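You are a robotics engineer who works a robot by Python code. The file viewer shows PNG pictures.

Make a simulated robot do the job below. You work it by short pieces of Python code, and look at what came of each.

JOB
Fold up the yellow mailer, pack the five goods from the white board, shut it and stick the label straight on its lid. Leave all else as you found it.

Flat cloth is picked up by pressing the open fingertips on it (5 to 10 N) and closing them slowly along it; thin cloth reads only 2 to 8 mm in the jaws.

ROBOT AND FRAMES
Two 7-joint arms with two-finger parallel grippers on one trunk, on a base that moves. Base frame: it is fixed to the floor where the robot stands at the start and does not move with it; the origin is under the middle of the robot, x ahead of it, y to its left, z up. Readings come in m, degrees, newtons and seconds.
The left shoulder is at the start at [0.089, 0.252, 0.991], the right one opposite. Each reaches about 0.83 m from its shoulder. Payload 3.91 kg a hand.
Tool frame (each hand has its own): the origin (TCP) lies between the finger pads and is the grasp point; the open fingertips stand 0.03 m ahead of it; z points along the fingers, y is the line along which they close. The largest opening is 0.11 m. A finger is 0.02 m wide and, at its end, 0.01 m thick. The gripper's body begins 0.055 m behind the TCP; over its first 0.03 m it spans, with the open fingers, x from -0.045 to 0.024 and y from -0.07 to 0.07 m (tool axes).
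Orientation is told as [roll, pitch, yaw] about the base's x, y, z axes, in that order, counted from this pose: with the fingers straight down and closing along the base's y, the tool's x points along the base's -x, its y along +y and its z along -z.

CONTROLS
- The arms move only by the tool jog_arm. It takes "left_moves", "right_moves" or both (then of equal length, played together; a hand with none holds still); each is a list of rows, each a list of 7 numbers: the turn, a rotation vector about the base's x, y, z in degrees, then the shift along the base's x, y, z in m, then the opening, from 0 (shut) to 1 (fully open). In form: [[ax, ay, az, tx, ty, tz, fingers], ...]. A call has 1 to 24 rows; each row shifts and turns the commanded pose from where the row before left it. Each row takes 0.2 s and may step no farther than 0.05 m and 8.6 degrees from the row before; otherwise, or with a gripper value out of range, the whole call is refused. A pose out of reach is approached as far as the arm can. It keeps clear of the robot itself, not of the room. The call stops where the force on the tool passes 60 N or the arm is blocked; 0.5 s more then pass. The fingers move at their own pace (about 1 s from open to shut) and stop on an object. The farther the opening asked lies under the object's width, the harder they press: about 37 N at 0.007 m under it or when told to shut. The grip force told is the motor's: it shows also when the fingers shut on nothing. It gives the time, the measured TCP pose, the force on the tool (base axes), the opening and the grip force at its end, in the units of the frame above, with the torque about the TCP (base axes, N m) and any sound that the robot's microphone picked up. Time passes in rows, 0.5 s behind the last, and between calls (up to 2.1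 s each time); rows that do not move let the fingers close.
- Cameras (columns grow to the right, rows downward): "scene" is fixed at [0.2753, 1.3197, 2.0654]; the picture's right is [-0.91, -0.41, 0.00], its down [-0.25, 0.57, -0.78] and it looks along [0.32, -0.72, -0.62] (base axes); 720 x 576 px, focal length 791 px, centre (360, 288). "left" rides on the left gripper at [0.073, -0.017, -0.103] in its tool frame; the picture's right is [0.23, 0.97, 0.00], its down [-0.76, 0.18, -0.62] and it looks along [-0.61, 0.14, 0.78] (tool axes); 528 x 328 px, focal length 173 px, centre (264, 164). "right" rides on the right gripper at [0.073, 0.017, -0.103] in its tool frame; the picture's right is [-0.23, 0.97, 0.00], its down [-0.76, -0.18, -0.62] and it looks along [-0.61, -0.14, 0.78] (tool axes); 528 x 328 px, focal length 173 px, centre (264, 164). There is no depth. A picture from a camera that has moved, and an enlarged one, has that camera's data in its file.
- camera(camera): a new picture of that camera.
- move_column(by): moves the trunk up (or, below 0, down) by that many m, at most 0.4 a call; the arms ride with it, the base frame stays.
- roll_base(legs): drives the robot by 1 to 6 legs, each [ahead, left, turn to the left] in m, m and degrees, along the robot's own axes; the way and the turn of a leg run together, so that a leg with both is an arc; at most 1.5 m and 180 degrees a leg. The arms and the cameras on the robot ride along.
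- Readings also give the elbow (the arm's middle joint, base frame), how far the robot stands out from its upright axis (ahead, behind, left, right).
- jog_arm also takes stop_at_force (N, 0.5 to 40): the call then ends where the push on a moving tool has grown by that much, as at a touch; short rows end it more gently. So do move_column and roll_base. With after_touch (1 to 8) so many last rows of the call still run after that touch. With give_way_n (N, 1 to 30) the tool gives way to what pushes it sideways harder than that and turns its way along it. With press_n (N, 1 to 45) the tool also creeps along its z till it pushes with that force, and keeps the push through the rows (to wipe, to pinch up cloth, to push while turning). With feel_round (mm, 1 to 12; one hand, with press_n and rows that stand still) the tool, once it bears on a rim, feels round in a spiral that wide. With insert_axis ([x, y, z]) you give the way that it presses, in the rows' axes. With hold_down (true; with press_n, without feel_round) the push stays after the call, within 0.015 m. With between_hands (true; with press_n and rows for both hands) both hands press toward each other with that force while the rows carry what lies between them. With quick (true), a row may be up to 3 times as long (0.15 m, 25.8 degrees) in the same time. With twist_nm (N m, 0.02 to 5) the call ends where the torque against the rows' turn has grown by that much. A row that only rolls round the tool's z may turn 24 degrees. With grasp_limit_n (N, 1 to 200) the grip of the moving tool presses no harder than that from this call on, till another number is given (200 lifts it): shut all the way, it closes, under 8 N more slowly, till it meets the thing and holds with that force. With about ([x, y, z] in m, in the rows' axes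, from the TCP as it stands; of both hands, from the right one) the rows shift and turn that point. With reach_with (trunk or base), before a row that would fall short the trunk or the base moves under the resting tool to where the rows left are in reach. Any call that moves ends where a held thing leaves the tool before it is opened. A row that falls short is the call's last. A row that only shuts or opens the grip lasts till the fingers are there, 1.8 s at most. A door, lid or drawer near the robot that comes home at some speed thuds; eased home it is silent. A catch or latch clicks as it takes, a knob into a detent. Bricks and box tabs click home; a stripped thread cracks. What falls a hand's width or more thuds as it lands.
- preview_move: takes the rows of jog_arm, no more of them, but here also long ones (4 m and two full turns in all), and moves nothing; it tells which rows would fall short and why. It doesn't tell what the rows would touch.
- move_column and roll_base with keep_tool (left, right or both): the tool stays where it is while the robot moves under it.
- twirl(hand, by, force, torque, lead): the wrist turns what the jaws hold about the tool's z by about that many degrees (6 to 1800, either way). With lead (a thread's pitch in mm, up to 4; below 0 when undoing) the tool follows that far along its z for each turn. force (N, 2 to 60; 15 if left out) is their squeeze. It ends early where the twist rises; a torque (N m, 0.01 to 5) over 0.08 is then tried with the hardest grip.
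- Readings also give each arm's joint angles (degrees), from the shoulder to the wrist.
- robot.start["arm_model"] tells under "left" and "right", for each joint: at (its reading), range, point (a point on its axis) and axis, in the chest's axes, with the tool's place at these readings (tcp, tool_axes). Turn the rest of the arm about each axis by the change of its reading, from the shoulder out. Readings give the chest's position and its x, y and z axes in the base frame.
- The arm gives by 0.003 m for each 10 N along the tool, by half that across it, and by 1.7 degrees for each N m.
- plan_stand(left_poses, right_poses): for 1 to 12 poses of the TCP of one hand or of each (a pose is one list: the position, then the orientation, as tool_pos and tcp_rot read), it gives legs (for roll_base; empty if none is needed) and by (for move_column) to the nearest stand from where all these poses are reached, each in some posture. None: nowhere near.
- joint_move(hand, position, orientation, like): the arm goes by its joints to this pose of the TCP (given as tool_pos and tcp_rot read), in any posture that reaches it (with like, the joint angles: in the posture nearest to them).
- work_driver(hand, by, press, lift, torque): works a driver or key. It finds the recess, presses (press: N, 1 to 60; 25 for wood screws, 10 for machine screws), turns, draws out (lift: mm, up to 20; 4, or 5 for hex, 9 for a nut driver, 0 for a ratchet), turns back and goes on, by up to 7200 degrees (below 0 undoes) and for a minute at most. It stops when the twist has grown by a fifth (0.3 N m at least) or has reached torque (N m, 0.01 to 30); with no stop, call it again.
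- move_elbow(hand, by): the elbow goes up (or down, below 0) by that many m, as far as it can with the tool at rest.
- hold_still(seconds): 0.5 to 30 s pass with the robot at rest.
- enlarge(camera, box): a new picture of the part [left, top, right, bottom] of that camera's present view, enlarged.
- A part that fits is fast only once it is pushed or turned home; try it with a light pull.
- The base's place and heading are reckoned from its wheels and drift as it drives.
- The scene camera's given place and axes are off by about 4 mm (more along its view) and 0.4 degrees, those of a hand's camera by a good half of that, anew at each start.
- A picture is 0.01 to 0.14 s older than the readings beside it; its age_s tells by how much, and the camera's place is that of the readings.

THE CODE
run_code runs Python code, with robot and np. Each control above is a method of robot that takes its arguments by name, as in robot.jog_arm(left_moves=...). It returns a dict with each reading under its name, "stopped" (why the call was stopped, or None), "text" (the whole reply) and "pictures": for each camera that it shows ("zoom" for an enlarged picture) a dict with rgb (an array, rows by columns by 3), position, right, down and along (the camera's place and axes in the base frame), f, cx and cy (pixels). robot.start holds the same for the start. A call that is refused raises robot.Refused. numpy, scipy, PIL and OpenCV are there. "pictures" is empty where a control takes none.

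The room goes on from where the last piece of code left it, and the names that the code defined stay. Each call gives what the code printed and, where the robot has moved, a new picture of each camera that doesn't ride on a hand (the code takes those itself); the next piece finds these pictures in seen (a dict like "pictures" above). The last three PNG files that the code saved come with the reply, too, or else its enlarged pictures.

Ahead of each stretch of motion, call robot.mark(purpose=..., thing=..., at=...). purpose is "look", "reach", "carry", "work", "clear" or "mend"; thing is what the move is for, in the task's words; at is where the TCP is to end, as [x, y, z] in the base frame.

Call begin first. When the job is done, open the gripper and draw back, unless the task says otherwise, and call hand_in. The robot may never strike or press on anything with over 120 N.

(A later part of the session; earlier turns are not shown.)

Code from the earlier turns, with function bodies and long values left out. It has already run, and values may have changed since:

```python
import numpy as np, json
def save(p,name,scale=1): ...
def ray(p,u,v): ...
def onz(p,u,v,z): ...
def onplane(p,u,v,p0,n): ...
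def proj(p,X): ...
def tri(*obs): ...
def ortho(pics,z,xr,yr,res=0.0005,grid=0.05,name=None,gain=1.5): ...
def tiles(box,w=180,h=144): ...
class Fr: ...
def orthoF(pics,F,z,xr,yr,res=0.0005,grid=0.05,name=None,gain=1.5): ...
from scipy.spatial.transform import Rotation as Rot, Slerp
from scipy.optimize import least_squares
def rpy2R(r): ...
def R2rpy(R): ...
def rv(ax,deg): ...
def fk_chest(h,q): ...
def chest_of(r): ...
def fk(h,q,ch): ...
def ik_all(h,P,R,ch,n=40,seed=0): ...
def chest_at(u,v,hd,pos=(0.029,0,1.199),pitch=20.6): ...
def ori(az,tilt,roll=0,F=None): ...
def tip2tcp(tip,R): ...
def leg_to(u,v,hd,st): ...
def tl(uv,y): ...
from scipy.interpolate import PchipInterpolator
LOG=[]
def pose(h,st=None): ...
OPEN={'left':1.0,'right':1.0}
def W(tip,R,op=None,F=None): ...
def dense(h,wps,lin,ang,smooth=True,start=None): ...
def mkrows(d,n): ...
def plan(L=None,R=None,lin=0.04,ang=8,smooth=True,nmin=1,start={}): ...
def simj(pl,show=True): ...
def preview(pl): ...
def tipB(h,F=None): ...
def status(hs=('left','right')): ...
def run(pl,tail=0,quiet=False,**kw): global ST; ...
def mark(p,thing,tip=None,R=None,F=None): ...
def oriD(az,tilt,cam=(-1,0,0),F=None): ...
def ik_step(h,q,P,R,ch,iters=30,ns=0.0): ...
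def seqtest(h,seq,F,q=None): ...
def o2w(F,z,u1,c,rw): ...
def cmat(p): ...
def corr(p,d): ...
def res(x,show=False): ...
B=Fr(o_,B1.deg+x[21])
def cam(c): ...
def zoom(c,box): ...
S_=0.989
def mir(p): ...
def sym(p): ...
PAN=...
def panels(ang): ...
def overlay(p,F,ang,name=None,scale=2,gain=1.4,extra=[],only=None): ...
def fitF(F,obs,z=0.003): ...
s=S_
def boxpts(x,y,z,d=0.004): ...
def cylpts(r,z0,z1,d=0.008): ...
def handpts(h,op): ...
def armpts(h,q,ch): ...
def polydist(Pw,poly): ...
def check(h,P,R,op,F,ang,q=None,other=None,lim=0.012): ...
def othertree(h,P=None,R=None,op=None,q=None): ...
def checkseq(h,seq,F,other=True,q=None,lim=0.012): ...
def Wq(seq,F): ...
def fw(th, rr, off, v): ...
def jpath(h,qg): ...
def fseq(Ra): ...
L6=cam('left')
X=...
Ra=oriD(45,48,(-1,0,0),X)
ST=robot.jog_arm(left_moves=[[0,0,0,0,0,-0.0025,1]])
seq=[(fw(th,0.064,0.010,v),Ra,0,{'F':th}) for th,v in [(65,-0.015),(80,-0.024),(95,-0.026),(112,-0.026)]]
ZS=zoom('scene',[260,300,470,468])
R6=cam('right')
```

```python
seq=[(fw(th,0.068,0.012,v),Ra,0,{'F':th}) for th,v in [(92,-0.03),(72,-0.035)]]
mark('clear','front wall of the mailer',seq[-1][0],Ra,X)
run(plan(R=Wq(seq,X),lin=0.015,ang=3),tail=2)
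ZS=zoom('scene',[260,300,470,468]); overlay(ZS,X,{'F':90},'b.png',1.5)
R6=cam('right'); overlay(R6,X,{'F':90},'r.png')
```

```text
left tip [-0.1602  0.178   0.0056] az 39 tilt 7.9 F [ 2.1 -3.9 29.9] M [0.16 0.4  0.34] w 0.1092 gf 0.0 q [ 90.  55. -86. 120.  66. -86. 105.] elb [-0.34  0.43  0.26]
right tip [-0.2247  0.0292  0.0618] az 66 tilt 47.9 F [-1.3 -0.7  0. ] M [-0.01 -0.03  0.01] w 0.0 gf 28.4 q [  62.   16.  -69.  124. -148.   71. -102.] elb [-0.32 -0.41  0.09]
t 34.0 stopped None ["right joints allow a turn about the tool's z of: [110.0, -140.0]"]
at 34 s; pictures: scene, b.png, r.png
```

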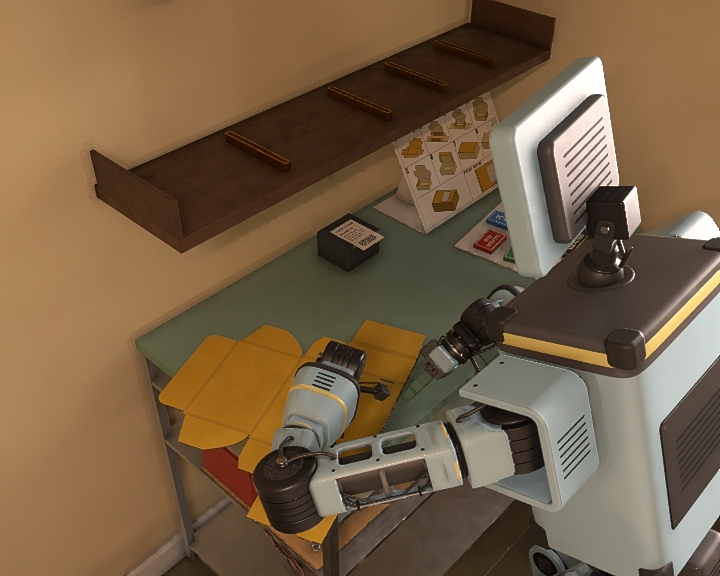

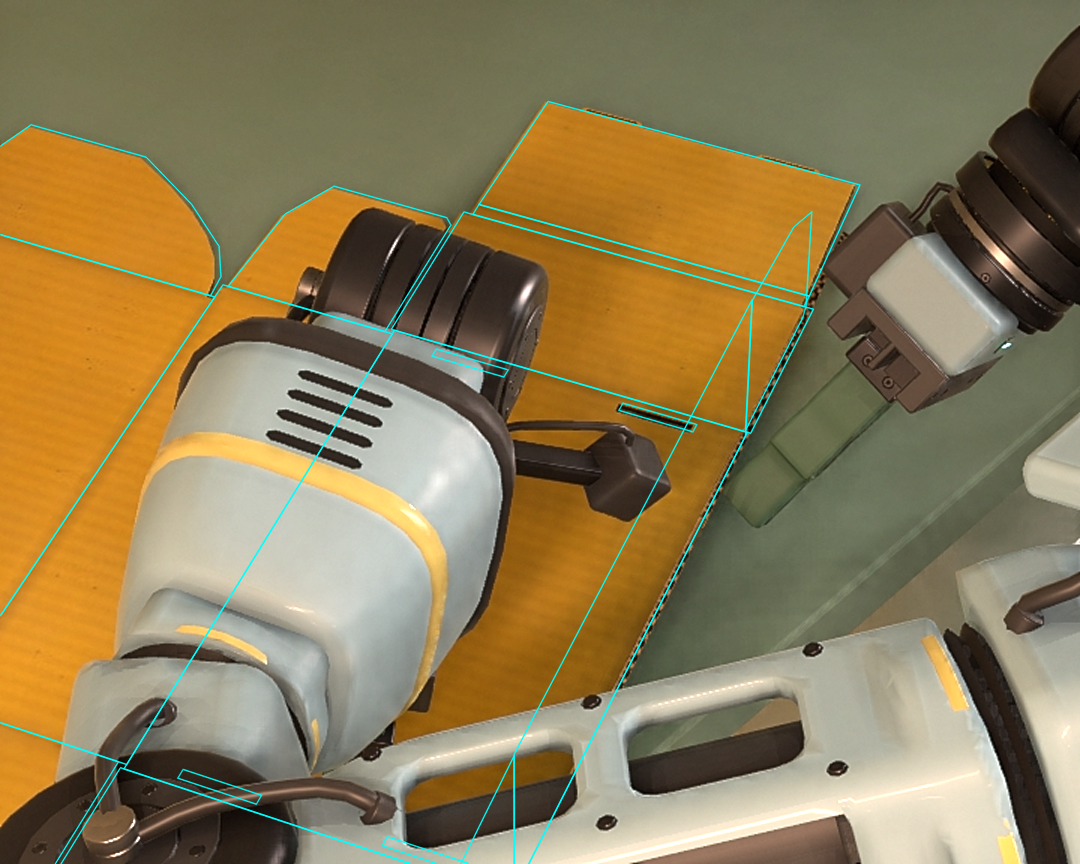

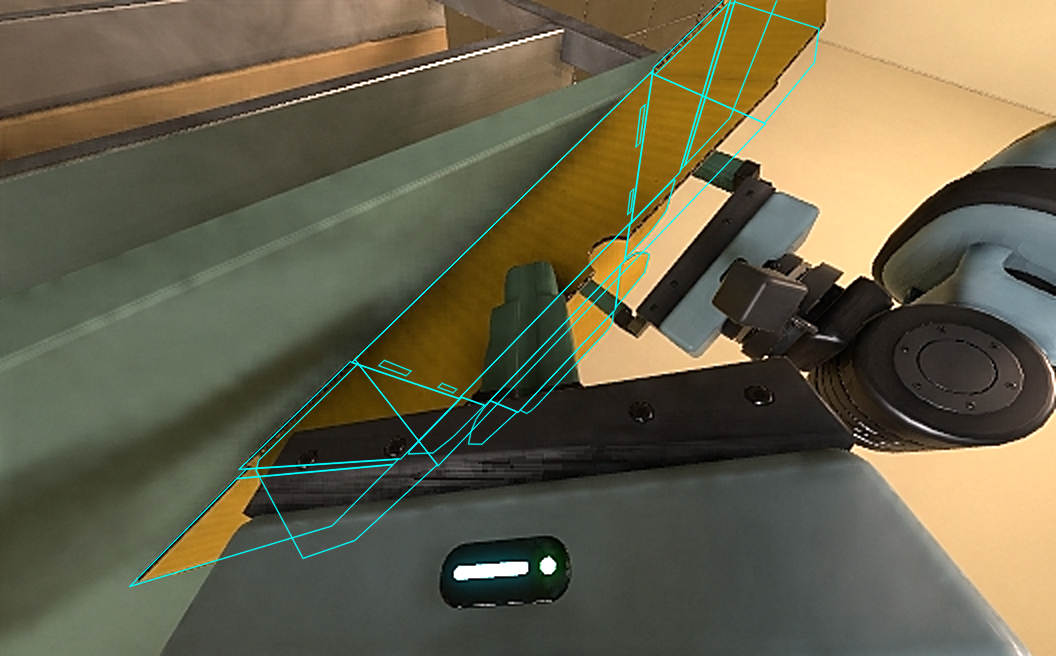

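```python
def hold(t=1.0):
    global ST
    ST=robot.hold_still(seconds=t); status()
hold(1.0)
seq=[(fw(th,0.070,0.014,v),Ra,0,{'F':th}) for th,v in [(55,-0.035),(35,-0.035)]]
mark('clear','front wall of the mailer',seq[-1][0],Ra,X)
run(plan(R=Wq(seq,X),lin=0.015,ang=3),tail=3)
ZS=zoom('scene',[300,300,480,444]); overlay(ZS,X,{'F':45},'b.png',1.5)
R6=cam('right'); overlay(R6,X,{'F':45},'r.png')
```

```text
left tip [-0.1602  0.178   0.0056] az 39 tilt 7.9 F [ 2.5 -3.9 28.8] M [0.15 0.37 0.29] w 0.1092 gf 0.0 q [ 90.  55. -86. 120.  66. -86. 105.] elb [-0.34  0.43  0.26]
right tip [-0.2248  0.0292  0.0618] az 66 tilt 47.9 F [-0.   0.4  0.2] M [0.01 0.   0.03] w 0.0 gf 29.4 q [  62.   16.  -69.  124. -148.   71. -102.] elb [-0.32 -0.41  0.09]
t 35.0 stopped None []
left tip [-0.1602  0.178   0.0056] az 39 tilt 7.9 F [ 1.3 -3.3 28.6] M [0.15 0.38 0.28] w 0.1092 gf 0.0 q [ 90.  55. -86. 120.  66. -86. 105.] elb [-0.34  0.43  0.26]
right tip [-0.2562  0.0143  0.0311] az 66 tilt 47.9 F [ 0.5 -0.6  0. ] M [0.01 0.05 0.  ] w 0.0 gf 28.5 q [  56.   20.  -72.  128. -154.   69. -101.] elb [-0.35 -0.42  0.08]
t 36.4 stopped None ["right joints allow a turn about the tool's z of: [310.0, -120.0]"]
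at 36 s; pictures: scene, b.png, r.png
```

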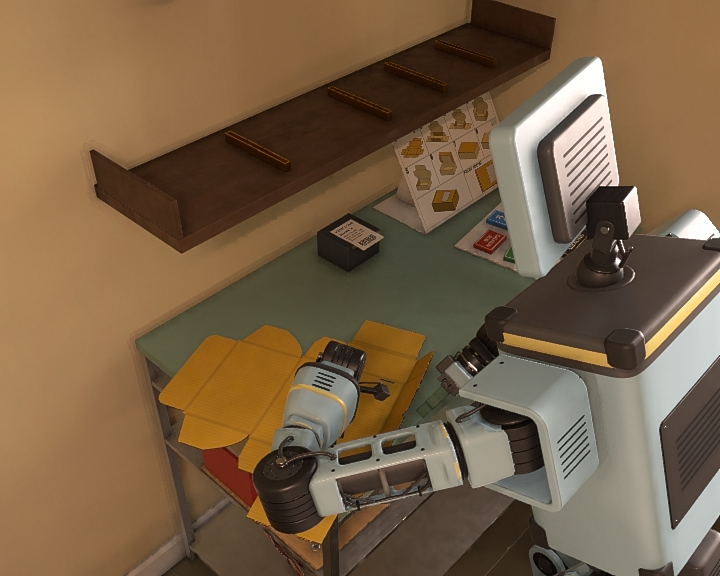

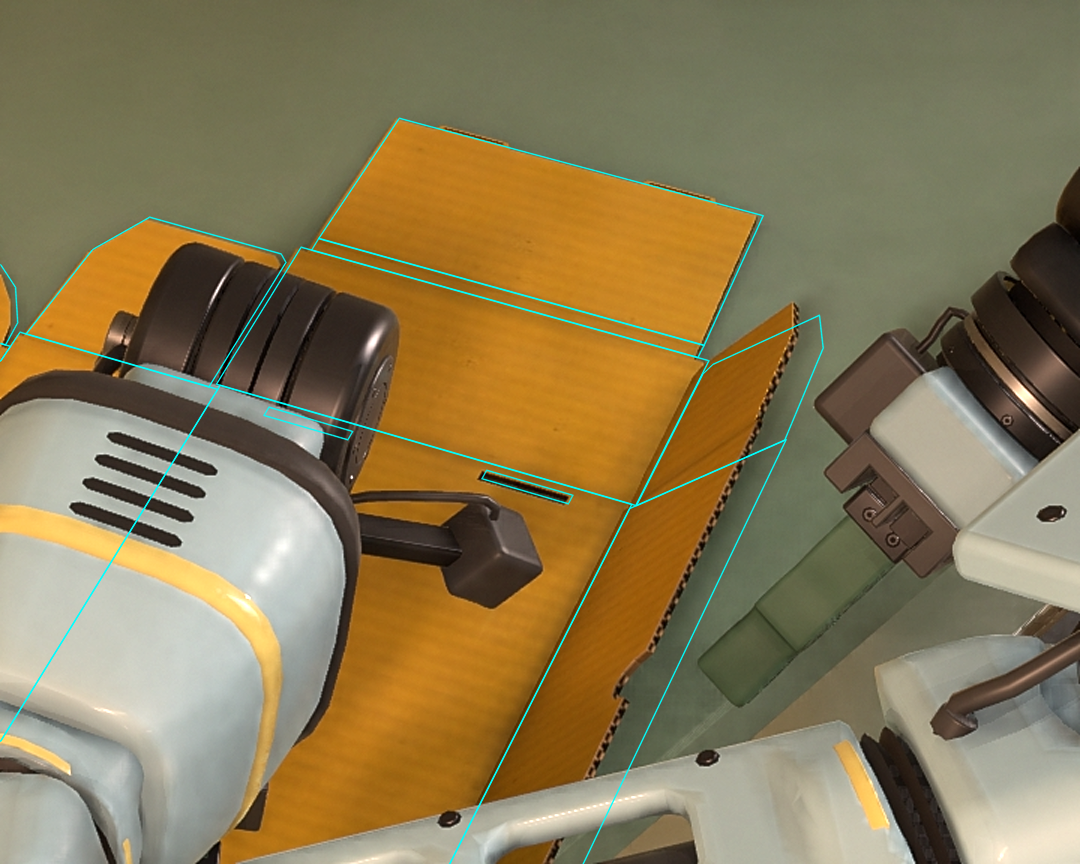

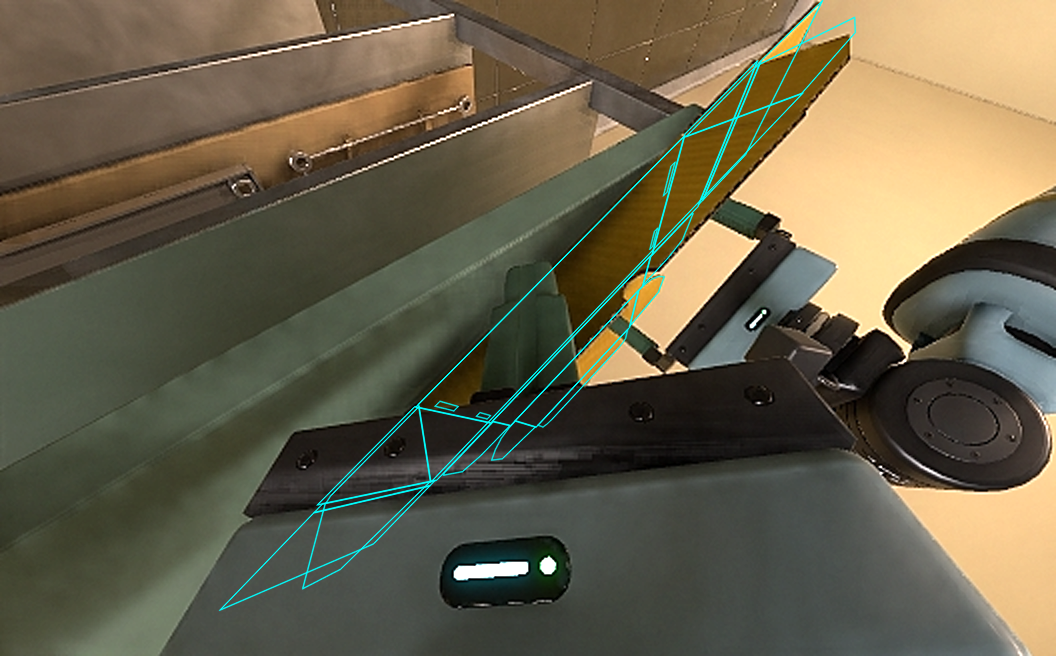

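```python
def fit(F,ang,obs,free=(),pose_free=True,w=None):
    "obs: (panel, vertex index or (u,v) flat coords, pic, (px,py))"
    def pt(pn,k,vi):
        if isinstance(vi,int): return pn[k][vi]
        poly=np.array(PAN[k][2])*S_; A=np.c_[poly,np.ones(len(poly))]; M=np.linalg.lstsq(A,pn[k],rcond=None)[0]; return np.r_[np.array(vi)*S_,1]@M
    f0=np.r_[B.l(F.o)[:2],F.deg-B.deg]
    def f(x):
        Fx=Fr(B.w([x[0],x[1],0]),B.deg+x[2]); a=dict(ang); a.update(zip(free,x[3:])); pn=panels(a); o=[]
        for k,vi,p,uv in obs:
            Xw=Fx.w(pt(pn,k,vi)); o+=list((proj(p,Xw)-np.array(uv))*np.linalg.norm(Xw-p['position'])/p['f']*1000)
        return np.r_[o,(x[:3]-f0)*(np.array([50,50,0.1]) if pose_free else np.array([1e5,1e5,1e3])),(x[3:]-[ang.get(k,0) for k in free])*0.005]
    so=least_squares(f,np.r_[f0,[ang.get(k,0) for k in free]],x_scale=np.r_[0.001,0.001,0.3,[1]*len(free)]);x=so.x
    a=dict(ang);a.update({k:round(float(v),1) for k,v in zip(free,x[3:])});print('pose',x[:3],a,'res mm',so.fun[:2*len(obs)].round(1))
    return Fr(B.w([x[0],x[1],0]),B.deg+x[2]),a
_,A=fit(X,{'F':55},[('eFR',3,ZS,(793/1.5,303/1.5)),('F',(-0.1582,0.011),ZS,(621/1.5,697/1.5))],free=['F'],pose_free=False)
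LH2=ori(5,0,0,X)
Ra=oriD(50,48,(-1,0,0),X)
Pl=tip2tcp(X.w([0.045,0.045,0.004]),LH2); ql,_=ik_step('left',ST['left_joint angles'],Pl,LH2,chest_of(ST))
for th in (120,145,165): print(th,check('left',Pl,LH2,1,X,{'F':th},ql))
seq=[(fw(th,0.064,0.010,v),Ra,0,{'F':th}) for th,v in [(60,-0.035),(90,-0.035),(115,-0.035),(130,-0.035),(145,-0.035),(160,-0.035)]]
_=checkseq('right',seq,X,other=othertree('left',Pl,LH2,1,ql))
```

```text
pose [-0.1347  0.1    21.0003] {'F': 54.6} res mm [ 2.4 -2.5  1.2 -1.6]
120 f+~bot 2, f+~TABLE 5, f-~bot 2, f-~TABLE 5
145 f+~bot 2, f+~TABLE 5, f-~bot 2, f-~TABLE 5
165 f+~bot 2, f+~TABLE 5, f-~bot 2, f-~TABLE 5
[-0.12  -0.035  0.053] [  69.   21.  -77.  124. -142.   63.  -96.]  | f+~F 0, f-~F 1
[-0.089 -0.035  0.067] [  78.   20.  -80.  119. -137.   58.  -94.]  | f+~F 1, f-~F 1
[-0.061 -0.035  0.065] [  82.   19.  -82.  113. -134.   54.  -96.]  | f+~F 4, f-~F 1
[-0.046 -0.035  0.058] [  84.   18.  -84.  109. -132.   50.  -96.]  | f+~F 6, f-~F 2
[-0.032 -0.035  0.048] [  85.   17.  -86.  106. -131.   47.  -97.]  | f+~F 8, f-~F 3
[-0.022 -0.035  0.034] [  85.   16.  -87.  102. -130.   45.  -99.]  | f+~F 10, f-~F 4
at 36 s; pictures: none, as the robot has not moved
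```

```python
t=tipB('left',X)
mark('reach','floor of the mailer',[0.045,0.045,0.003],LH2,X)
run(plan(L=[W(t+[0.003,-0.003,0.015],pose('left')[1],1,X),W([0.043,0.047,0.018],LH2,1,X),W([0.045,0.045,0.006],LH2,1,X)],lin=0.015,ang=4),quiet=True)
run(plan(L=[W([0.045,0.045,-0.005],LH2,1,X)],lin=0.003),tail=2)
ZS2=zoom('scene',[300,300,480,444]); overlay(ZS2,X,{'F':55},'b.png',1.5)
L6=cam('left'); overlay(L6,X,{'F':55},'l.png')
```

```text
left tip [-0.1104  0.1589  0.0029] az 26 tilt 0.1 F [-15.1  11.1  47.8] M [ 0.08  0.37 -0.11] w 0.1101 gf 0.1 q [ 91.  48. -84. 102.  76. -85.  81.] elb [-0.31  0.39  0.25]
right tip [-0.2573  0.0168  0.0288] az 66 tilt 48.0 F [-0.6 -0.9  0. ] M [-0.03  0.01  0.  ] w 0.0 gf 28.5 q [  56.   20.  -73.  128. -154.   69. -101.] elb [-0.35 -0.42  0.08]
t 39.3 stopped None ["left joints allow a turn about the tool's z of: [250.0, -90.0]"]
at 39 s; pictures: scene, b.png, l.png
```

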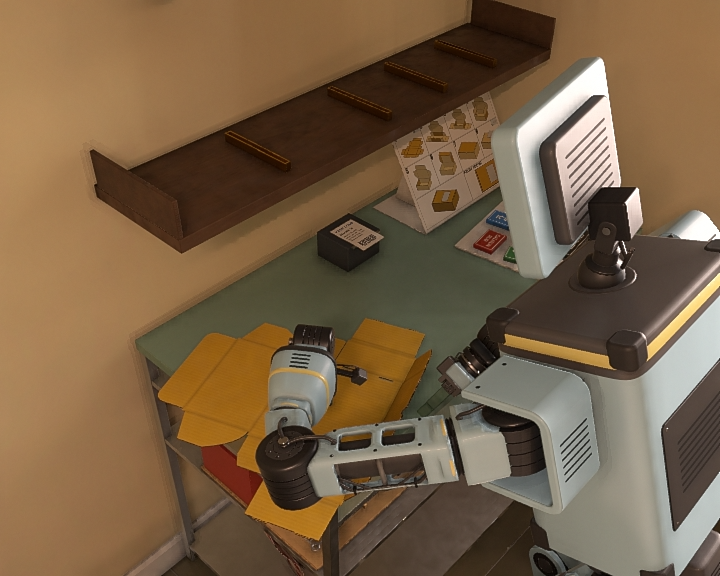

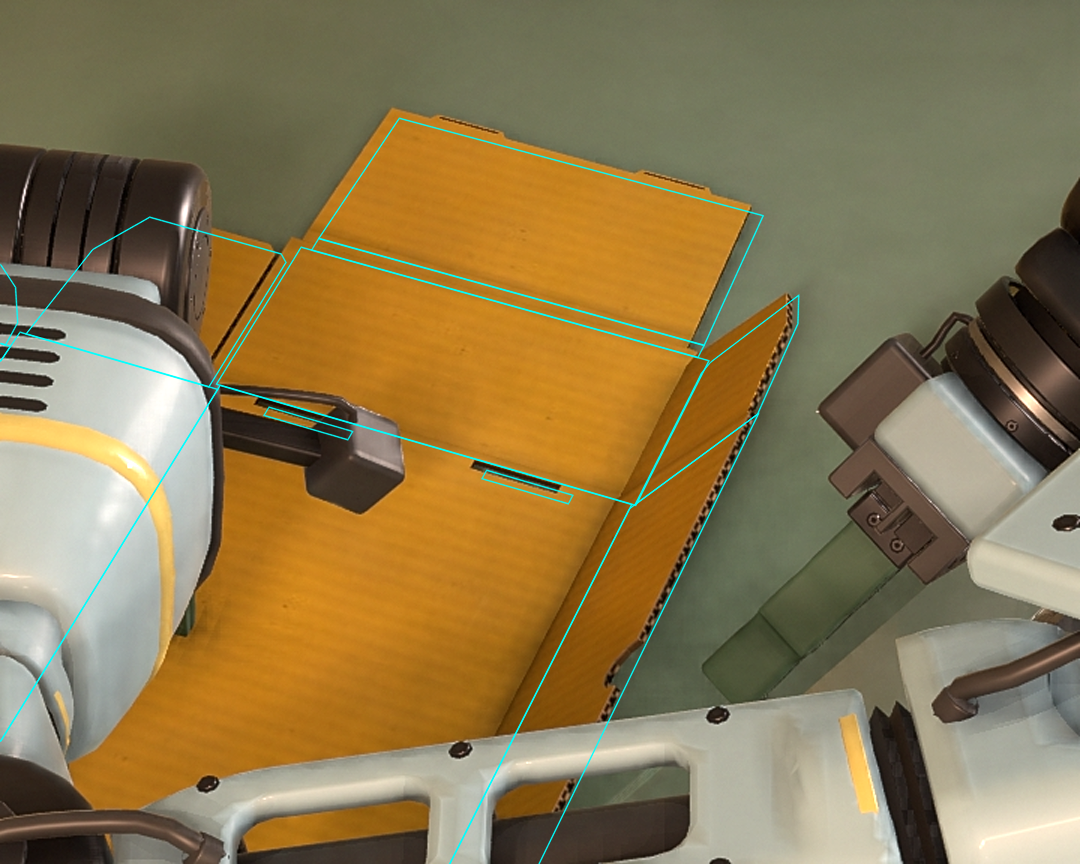

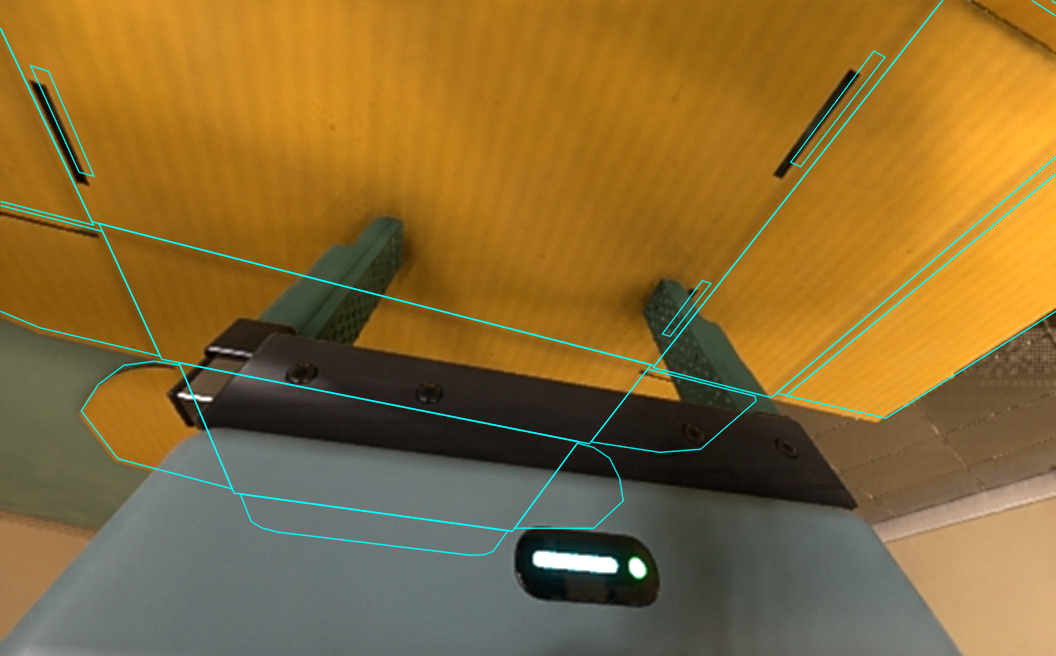

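```python
def cmdpose(h):
    "commanded pose, estimated from the measured one and the arm's give"
    P,R=pose(h);F=np.array(ST[h+'_contact_force'])
    if np.linalg.norm(F)<2.5: return P,R
    z=R[:,2];Fa=(F@z)*z; return P-0.0003*Fa-0.00015*(F-Fa),R
def dense(h,wps,lin,ang,smooth=True,start=None):
    P0,R0_=start or cmdpose(h); Ps=[P0];Rs=[R0_];Os=[OPEN[h]]
    for p,R,o in wps:
        Ps.append(np.array(p,float));Rs.append(R);Os.append(Os[-1] if o is None else o)
    c=[0]
    for i in range(1,len(Ps)):
        c.append(c[-1]+max(np.linalg.norm(Ps[i]-Ps[i-1])/lin,np.degrees(Rot.from_matrix(Rs[i]@Rs[i-1].T).magnitude())/ang,abs(Os[i]-Os[i-1])/0.25,0.05))
    c=np.array(c);Ps=np.array(Ps)
    if smooth and len(Ps)>2:
        f0=PchipInterpolator(c,B.l(Ps)); fp=lambda s:B.w(f0(s))
    else: fp=lambda s:np.stack([np.interp(s,c,Ps[:,k]) for k in range(3)],-1)
    sl=Slerp(c,Rot.from_matrix(np.array(Rs)))
    return c[-1],fp,sl,lambda s:np.interp(s,c,Os)
def nudge(h,d,n=1,F=None,tail=0,**kw):
    global ST
    d=(F or B).R@np.array(d,float)/n
    ST=robot.jog_arm(**{h+'_moves':[[0,0,0]+[float(v) for v in d]+[OPEN[h]]]*n+[[0,0,0,0,0,0,OPEN[h]]]*tail},**kw); LOG.append(ST); status([h])
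nudge('left',[-0.0025,0.002,0.0065],2)
L6=cam('left')
X,A=fit(X,{'F':55},[('bot',(-0.026,0.123),L6,(779/2,177/2)),('bot',(-0.059,0.123),L6,(854/2,72/2)),('bot',(0.026,-0.123),L6,(37/2,83/2)),('bot',(0.059,-0.123),L6,(83/2,183/2)),
  ('iR',2,ZS2,(393/1.5,108/1.5)),('iR',3,ZS2,(751/1.5,205/1.5)),('eFR',3,ZS2,(786/1.5,295/1.5))],free=['F'])
seq=[(fw(th,0.064,0.010,v),Ra,0,{'F':th}) for th,v in [(60,-0.03),(75,-0.03),(90,-0.03),(110,-0.03),(130,-0.03),(150,-0.03)]]
mark('work','front wall of the mailer',seq[-1][0],Ra,X)
run(plan(R=Wq(seq,X),lin=0.012,ang=3),tail=4)
ZS=zoom('scene',[300,300,480,444]); overlay(ZS,X,{'F':146},'b.png',1.5)
R6=cam('right'); overlay(R6,X,{'F':146},'r.png')
```

```text
left tip [-0.1104  0.1589  0.003 ] az 26 tilt 0.1 F [-8.1  4.6 30.5] M [ 0.18  0.25 -0.11] w 0.1101 gf 0.1 q [ 92.  48. -85. 103.  76. -85.  82.] elb [-0.3   0.4   0.26]
t 40.0 stopped None ["left joints allow a turn about the tool's z of: [250.0, -90.0]"]
pose [-0.1287  0.0991 20.8638] {'F': 53.7} res mm [-0.7  0.1  0.9  0.1 -0.2  0.2 -0.   1.2 -0.6  0.9  1.1  1.1  1.8 -2.1]
left tip [-0.108   0.1592  0.0048] az 12 tilt 0.4 F [-2.   3.8 28.2] M [0.21 0.19 0.18] w 0.11 gf 0.0 q [ 92.  48. -85. 103.  76. -84.  82.] elb [-0.31  0.4   0.26]
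right tip [-0.1476  0.0588  0.0462] az 71 tilt 48.1 F [-8.3 -4.9  3.3] M [-0.05  0.1   0.07] w 0.0 gf 28.0 q [  68.   12.  -67.  104. -134.   60. -114.] elb [-0.29 -0.38  0.12]
t 43.2 stopped None ["right joints allow a turn about the tool's z of: [130.0, -140.0]"]
at 43 s; pictures: scene, b.png, r.png
```

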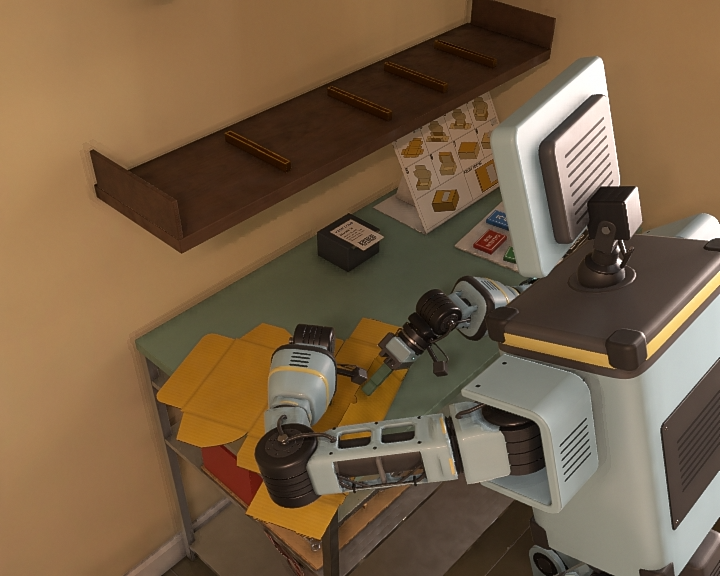

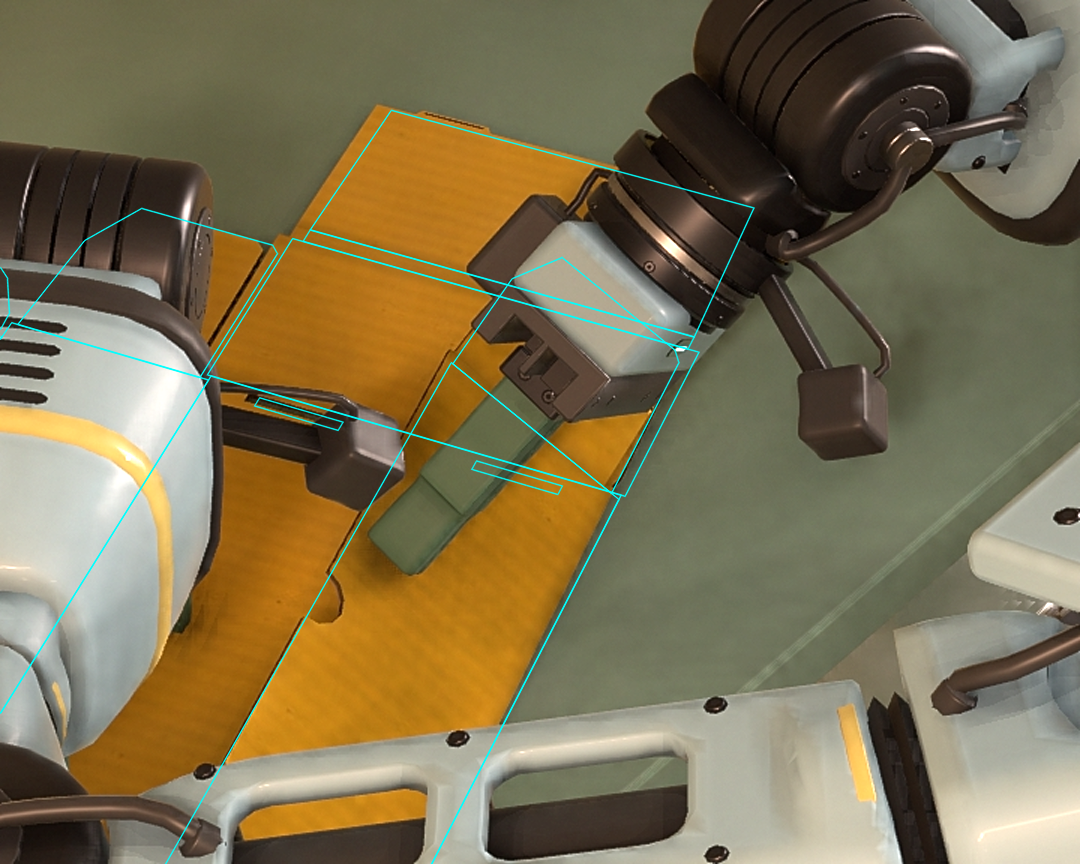

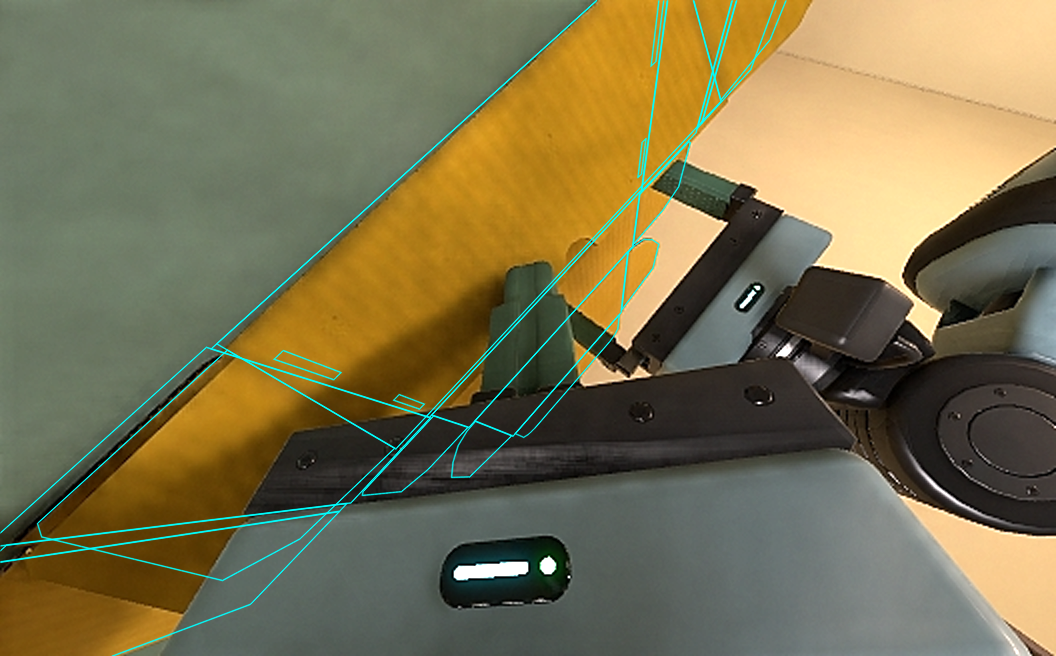

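```python
hold(1.0)
seq=[(fw(th,0.068,0.012,v),Ra,0,{'F':th}) for th,v in [(135,-0.03),(115,-0.03),(95,-0.032),(75,-0.035),(62,-0.04)]]
mark('clear','front wall of the mailer',seq[-1][0],Ra,X)
run(plan(R=Wq(seq,X),lin=0.02,ang=3),tail=3)
ZS=zoom('scene',[300,300,480,444]); overlay(ZS,X,{'F':80},'b.png',1.5)
R6=cam('right'); overlay(R6,X,{'F':80},'r.png')
```

```text
left tip [-0.1079  0.1593  0.0048] az 12 tilt 0.4 F [-1.8  3.9 28.1] M [0.19 0.19 0.19] w 0.11 gf 0.1 q [ 92.  48. -85. 103.  76. -84.  82.] elb [-0.31  0.4   0.26]
right tip [-0.1474  0.0589  0.046 ] az 71 tilt 48.1 F [-7.3 -3.3  3.3] M [-0.06  0.11  0.05] w 0.0 gf 28.9 q [  68.   12.  -67.  104. -134.   60. -114.] elb [-0.29 -0.38  0.12]
t 44.3 stopped None []
left tip [-0.1079  0.1593  0.0048] az 26 tilt 0.3 F [-3.5  3.2 28.6] M [0.17 0.21 0.22] w 0.11 gf 0.0 q [ 92.  48. -85. 103.  76. -85.  82.] elb [-0.31  0.4   0.26]
right tip [-0.2273  0.0184  0.0568] az 71 tilt 48.1 F [-1.   0.4  0.9] M [ 0.    0.02 -0.01] w 0.0 gf 28.9 q [  62.   20.  -68.  124. -141.   67. -105.] elb [-0.33 -0.42  0.1 ]
t 46.6 stopped None ["right joints allow a turn about the tool's z of: [130.0, -140.0]"]
at 47 s; pictures: scene, b.png, r.png
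```

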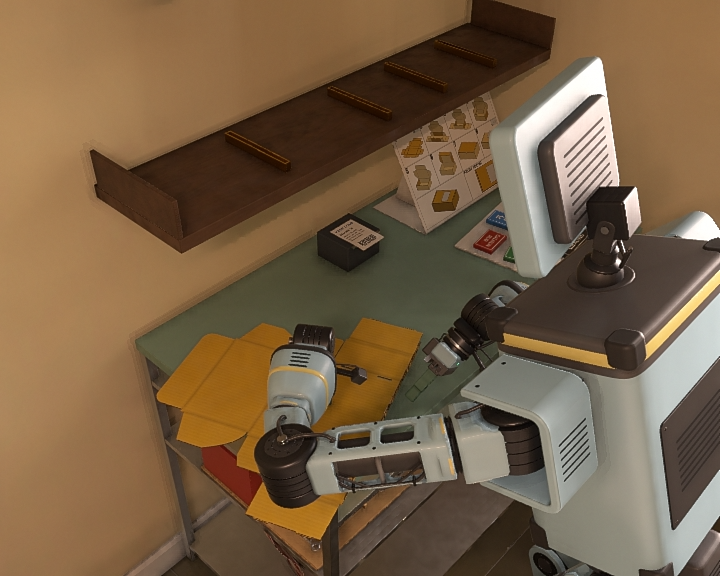

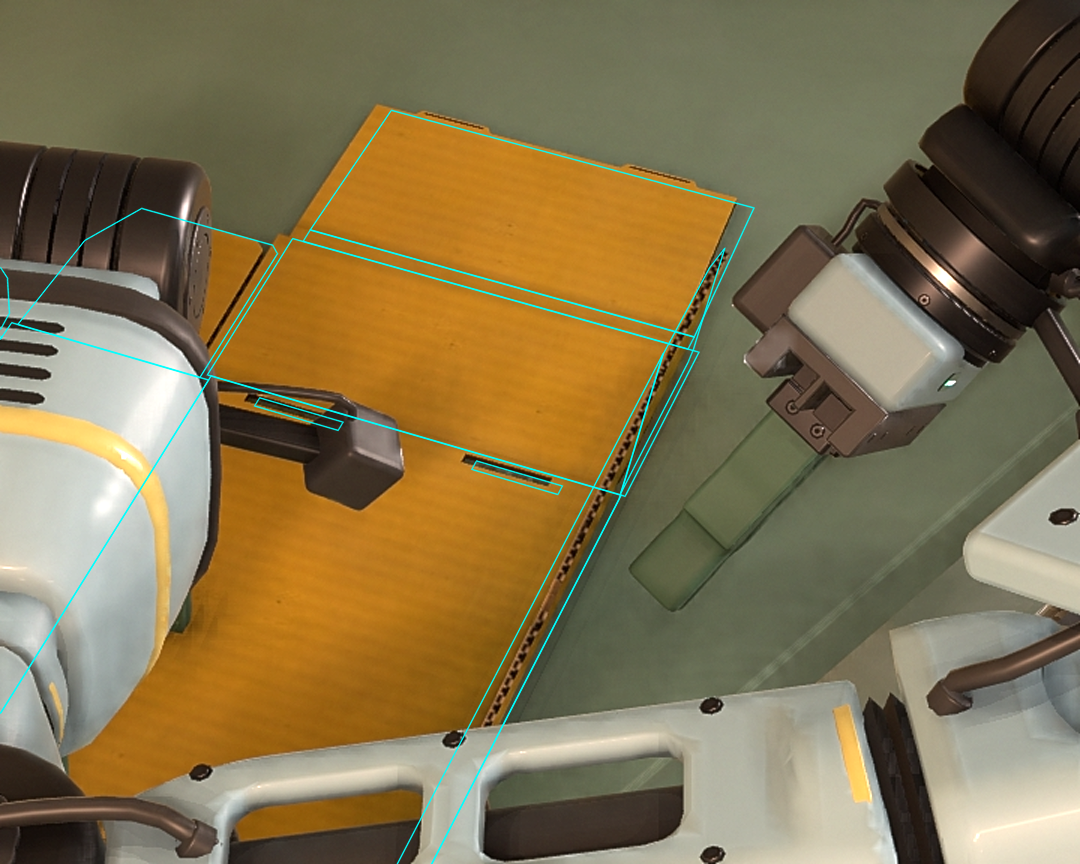

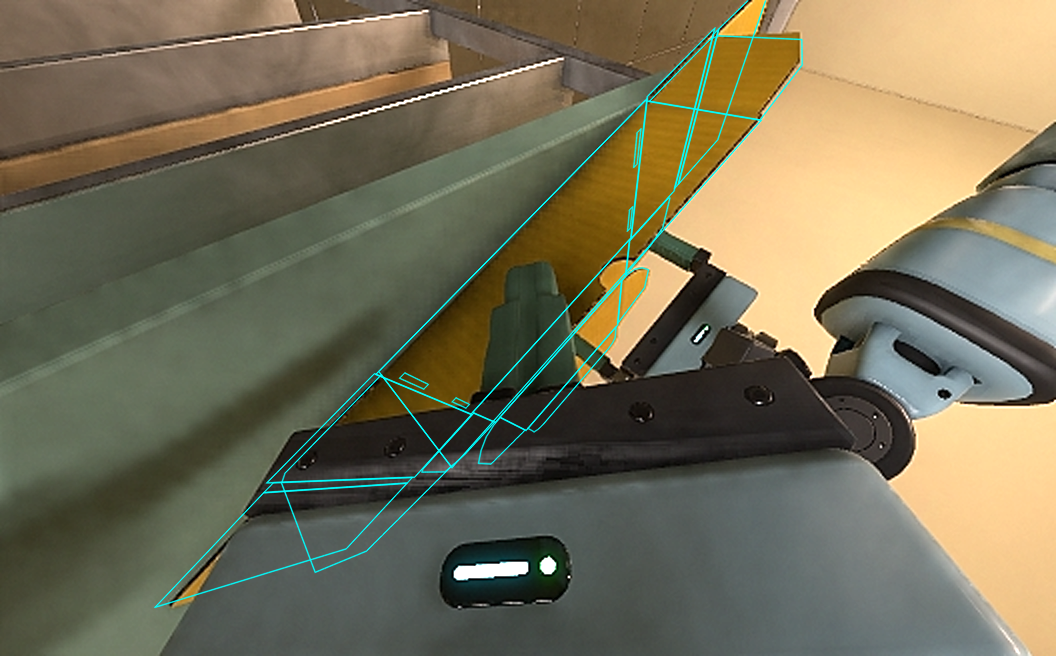

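```python
L6=cam('left'); save(L6,'l.png',2)
X,A=fit(X,{'F':75},[('iR',2,ZS,(377/1.5,105/1.5)),('iR',3,ZS,(736/1.5,199/1.5)),('bot',(-0.0425,-0.123),ZS,(507/1.5,469/1.5)),('F',(-0.1582,0.011),ZS,(540/1.5,615/1.5)),('eFR',3,ZS,(722/1.5,252/1.5)),
 ('eFL',3,R6,(803/2,33/2)),('F',0,R6,(761/2,119/2))],free=['F'])
overlay(L6,X,A,'l.png')
```

```text
pose [-0.1264  0.098  21.8904] {'F': 76.8} res mm [-0.7  0.1  1.2 -0.3  0.8  0.3 -2.3  2.4  0.1 -3.5 -1.1  0.2 -1.1 -2.2]
at 47 s; pictures: l.png
```

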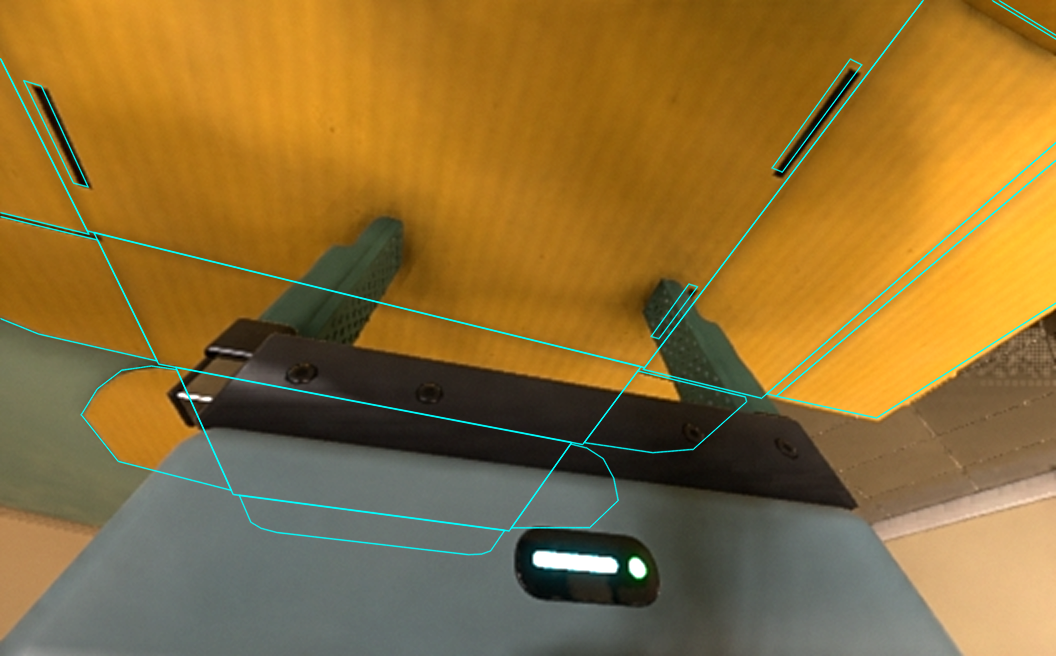

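```python
X=Fr(X.w([0.001,0,0]),X.deg); A={'F':76}
RHo=ori(5,28,0,X); rtip=[-0.015,0.02,0.008]
Pr=tip2tcp(X.w(rtip),RHo)
qr=checkseq('right',[([-0.09,-0.04,0.12],ori(25,35,20,X),0,A),([-0.02,0.015,0.05],RHo,0,A),(rtip,RHo,0,A)],X,other=None)
ot=othertree('right',Pr,RHo,0,qr)
for th,l in [(110,0),(120,0),(130,-10),(145,-25),(145,-30)]: print(th,l,check('right',Pr,RHo,0,X,{'F':76,'Bk':th,'lid':l},qr))
def bw(th,rr,off,v):
    a=np.radians(th); return [0.079+rr*np.cos(a)+off*np.sin(a),v,0.003+rr*np.sin(a)-off*np.cos(a)]
oL=lambda az,t:oriD(az,t,(-1,0,0),X)
Lpre=[([0.10,0.12,0.05],oL(-90,20),0.5,A),([0.195,0.215,0.035],oL(-88,45),0,A),([0.205,0.20,-0.025],oL(-88,55),0,A),([0.21,0.112,-0.048],oL(-88,68),0,A)]
Lup=[([0.21,0.112,-0.01],oL(-88,68),0,dict(A,Bk=2,dL=20)),([0.207,0.11,0.018],oL(-88,68),0,dict(A,Bk=10,dL=20))]
for th,rr,v,az,t in [(20,0.115,0.103,-90,68),(35,0.095,0.10,-95,68),(50,0.075,0.10,-100,68),(70,0.066,0.10,-105,66),(90,0.066,0.10,-108,62),(110,0.066,0.10,-106,56),(130,0.066,0.10,-102,52),(148,0.066,0.10,-100,50)]:
    Lup.append((bw(th,rr,0.011,v),oL(az,t),0,dict(A,Bk=th,lid=min(0,118-th))))
_=checkseq('left',Lpre+Lup,X,other=ot)
```

```text
[-0.09 -0.04  0.12] [ 106.   10.  -92.  118. -127.   73.  -94.]  | 
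[-0.02   0.015  0.05 ] [ 109.  -12. -104.   87. -120.   70. -100.]  | 
[-0.015  0.02   0.008] [ 103.  -13. -106.   83. -124.   68. -100.]  | f+~bot 1, f+~TABLE 4, f-~bot 1, f-~TABLE 4
110 0 f+~bot 1, f+~TABLE 4, f-~bot 1, f-~TABLE 4
120 0 f+~bot 1, f+~TABLE 4, f-~bot 1, f-~TABLE 4
130 -10 f+~bot 1, f+~TABLE 4, f-~bot 1, f-~TABLE 4, body~lid 9, wrist~tuck 1, arm~tuck 3
145 -25 f+~bot 1, f+~TABLE 4, f-~bot 1, f-~TABLE 4, body~lid 0, wrist~lid 0, wrist~tuck 0, arm~tuck 0
145 -30 f+~bot 1, f+~TABLE 4, f-~bot 1, f-~TABLE 4, body~lid 0, wrist~lid 11, wrist~tuck 0, arm~tuck 5
[0.1  0.12 0.05] [ 89.  65. -75.  97.  93. -71.  52.]  | 
[0.195 0.215 0.035] [ 72.  61. -52.  59. 118. -74.   6.]  | 
[ 0.205  0.2   -0.025] [ 66.  47. -35.  37. 114. -80.  -9.]  | 
[ 0.21   0.112 -0.048] [ 73.  30. -20.  11. 106. -84. -24.]  | f+~FRAME 22, f-~dL 6, f-~FRAME 19, body~dL 2
[ 0.21   0.112 -0.01 ] [ 63.  34. -13.  35. 102. -83.  -8.]  | f-~lid 4, f-~dL 0, f-~TABLE 9, body~dL 1
[0.207 0.11  0.018] [ 60.  35. -10.  45. 102. -83.  -1.]  | f+~lid 3, f+~dL 1, f-~lid 0, f-~dL 0, body~dL 0
[0.191 0.103 0.032] [ 57.  37.  -9.  53. 102. -83.   4.]  | f+~lid 2, f+~dL 0, f-~lid 0, f-~dL 0, body~dL 2
[0.163 0.1   0.048] [ 54.  39. -11.  60. 106. -86.   8.]  | f+~Bk 9, f+~lid 0, f+~dL 0, f-~Bk 9, f-~lid 0, f-~dL 0, body~dL 0
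[0.136 0.1   0.053] [ 52.  41. -12.  65. 109. -88.  10.]  | f+~Bk 0, f+~lid 3, f+~eBL 2, f+~dL 0, f-~Bk 0, f-~lid 0, f-~eBL 2, f-~dL 0, body~eBL 7, body~dL 0
[0.112 0.1   0.061] [ 52.  44. -16.  70. 112. -89.  13.]  | f+~Bk 1, f+~lid 8, f+~eBL 3, f+~dL 5, f-~Bk 0, f-~lid 0, f-~eBL 3, f-~dL 0, body~eBL 9, body~dL 0
[0.09  0.1   0.069] [ 51.  48. -19.  77. 113. -88.  18.]  | f+~Bk 1, f+~lid 7, f+~eBL 7, f+~dL 8, f-~Bk 1, f-~lid 3, f-~eBL 8, f-~dL 7, body~dL 12
[0.067 0.1   0.069] [ 47.  54. -21.  88. 111. -81.  26.]  | f+~Bk 0, f+~lid 7, f+~eBL 7, f+~dL 10, f-~Bk 2, f-~lid 5, f-~dL 10, cam~dL 12
[0.045 0.1   0.061] [ 41.  59. -20.  98. 108. -73.  31.]  | f+~Bk 1, f+~lid 7, f+~eBL 8, f+~dL 10, f-~Bk 4, f-~lid 7, cam~dL 8
[0.029 0.1   0.047] [ 36.  60. -19. 103. 105. -69.  33.]  | f+~Bk 0, f+~lid 7, f+~eBL 11, f+~dL 9, f-~Bk 7, f-~lid 8, cam~dL 6
at 47 s; pictures: none, as the robot has not moved
```

```python
def checkplan(pl,F,ang,step=1,lim=0.012):
    ch=chest_of(ST);qs={}
    for h,(rows,P,R) in pl.items():
        q=np.array(ST[h+'_joint angles'],float);qs[h]=[]
        for p,Rm in zip(P,R): q,e=ik_step(h,q,p,Rm,ch,ns=1);qs[h].append(q)
    n=len(rows)
    for i in list(range(1,n,step))+[n]:
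        for h,(rows,P,R) in pl.items():
            o='left' if h=='right' else 'right'
            ot=othertree(o,pl[o][1][i],pl[o][2][i],pl[o][0][i-1][6],qs[o][i]) if o in pl else othertree(o)
            m=check(h,P[i],R[i],rows[i-1][6],F,ang,qs[h][i],ot,lim)
            if m: print(i,h,F.l(P[i]+0.03*R[i][:,2]).round(3),m)
RHo=ori(8,31,0,X); rtip=[-0.008,0.02,0.009]
Lpre=[([0.047,0.047,0.03],LH2,1,A),([0.11,0.13,0.055],oL(-85,20),0.5,A),([0.19,0.215,0.04],oL(-82,45),0,A)]
Rpre=[([-0.125,-0.04,0.09],Ra,0,A),([-0.09,-0.03,0.125],ori(25,35,25,X),0,A),([-0.03,0.012,0.085],RHo,0,A),([-0.008,0.02,0.03],RHo,0,A)]
pl=plan(L=Wq(Lpre,X),R=Wq(Rpre,X),lin=0.03,ang=7);checkplan(pl,X,A);preview(pl)
```

```text
every row is in reach
at 47 s; pictures: scene
```

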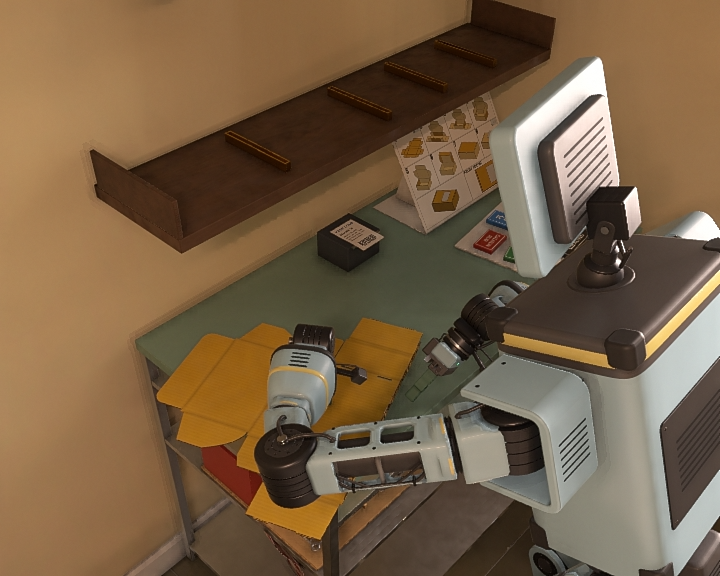

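```python
mark('reach','back wall of the mailer',Lpre[-1][0],Lpre[-1][1],X)
run(pl,quiet=True); print(ST['stopped'])
def press(h,tip,R,N,F,op=0):
    "waypoint that presses down with about N newtons at a touch point"
    z=R[:,2];f=np.array([0,0,-N]);fa=(f@z)*z
    return (tip2tcp(F.w(tip),R)+0.0003*fa+0.00015*(f-fa),R,op)
run(plan(R=[W([-0.008,0.02,0.012],RHo,0,X),press('right',[-0.008,0.02,0.0085],RHo,30,X)],lin=0.006),tail=2)
L7=cam('left'); overlay(L7,X,A,'l.png',extra=[B.w([[-0.247,0.265,0],[0.371,0.265,0],[0.371,-0.9,0],[-0.247,-0.9,0]])])
ZS=zoom('scene',[150,270,470,526]); overlay(ZS,X,A,'b.png',1.5)
```

```text
None
left tip [-0.0324  0.3696  0.0342] az -60 tilt 45.0 F [-0.6 -0.2 -0.2] M [-0.02  0.   -0.02] w 0.0004 gf 27.7 q [ 75.  68. -64.  67. 126. -62.   6.] elb [-0.41  0.47  0.25]
right tip [-0.1383  0.1127  0.0092] az 30 tilt 31.8 F [-0.7 -4.5 19.1] M [-0.1  -0.11 -0.04] w 0.0 gf 29.0 q [  83.  -10.  -87.   84. -146.   80. -117.] elb [-0.26 -0.25  0.19]
t 51.6 stopped None ["right joints allow a turn about the tool's z of: [300.0, -70.0]"]
at 52 s; pictures: scene, l.png, b.png
```

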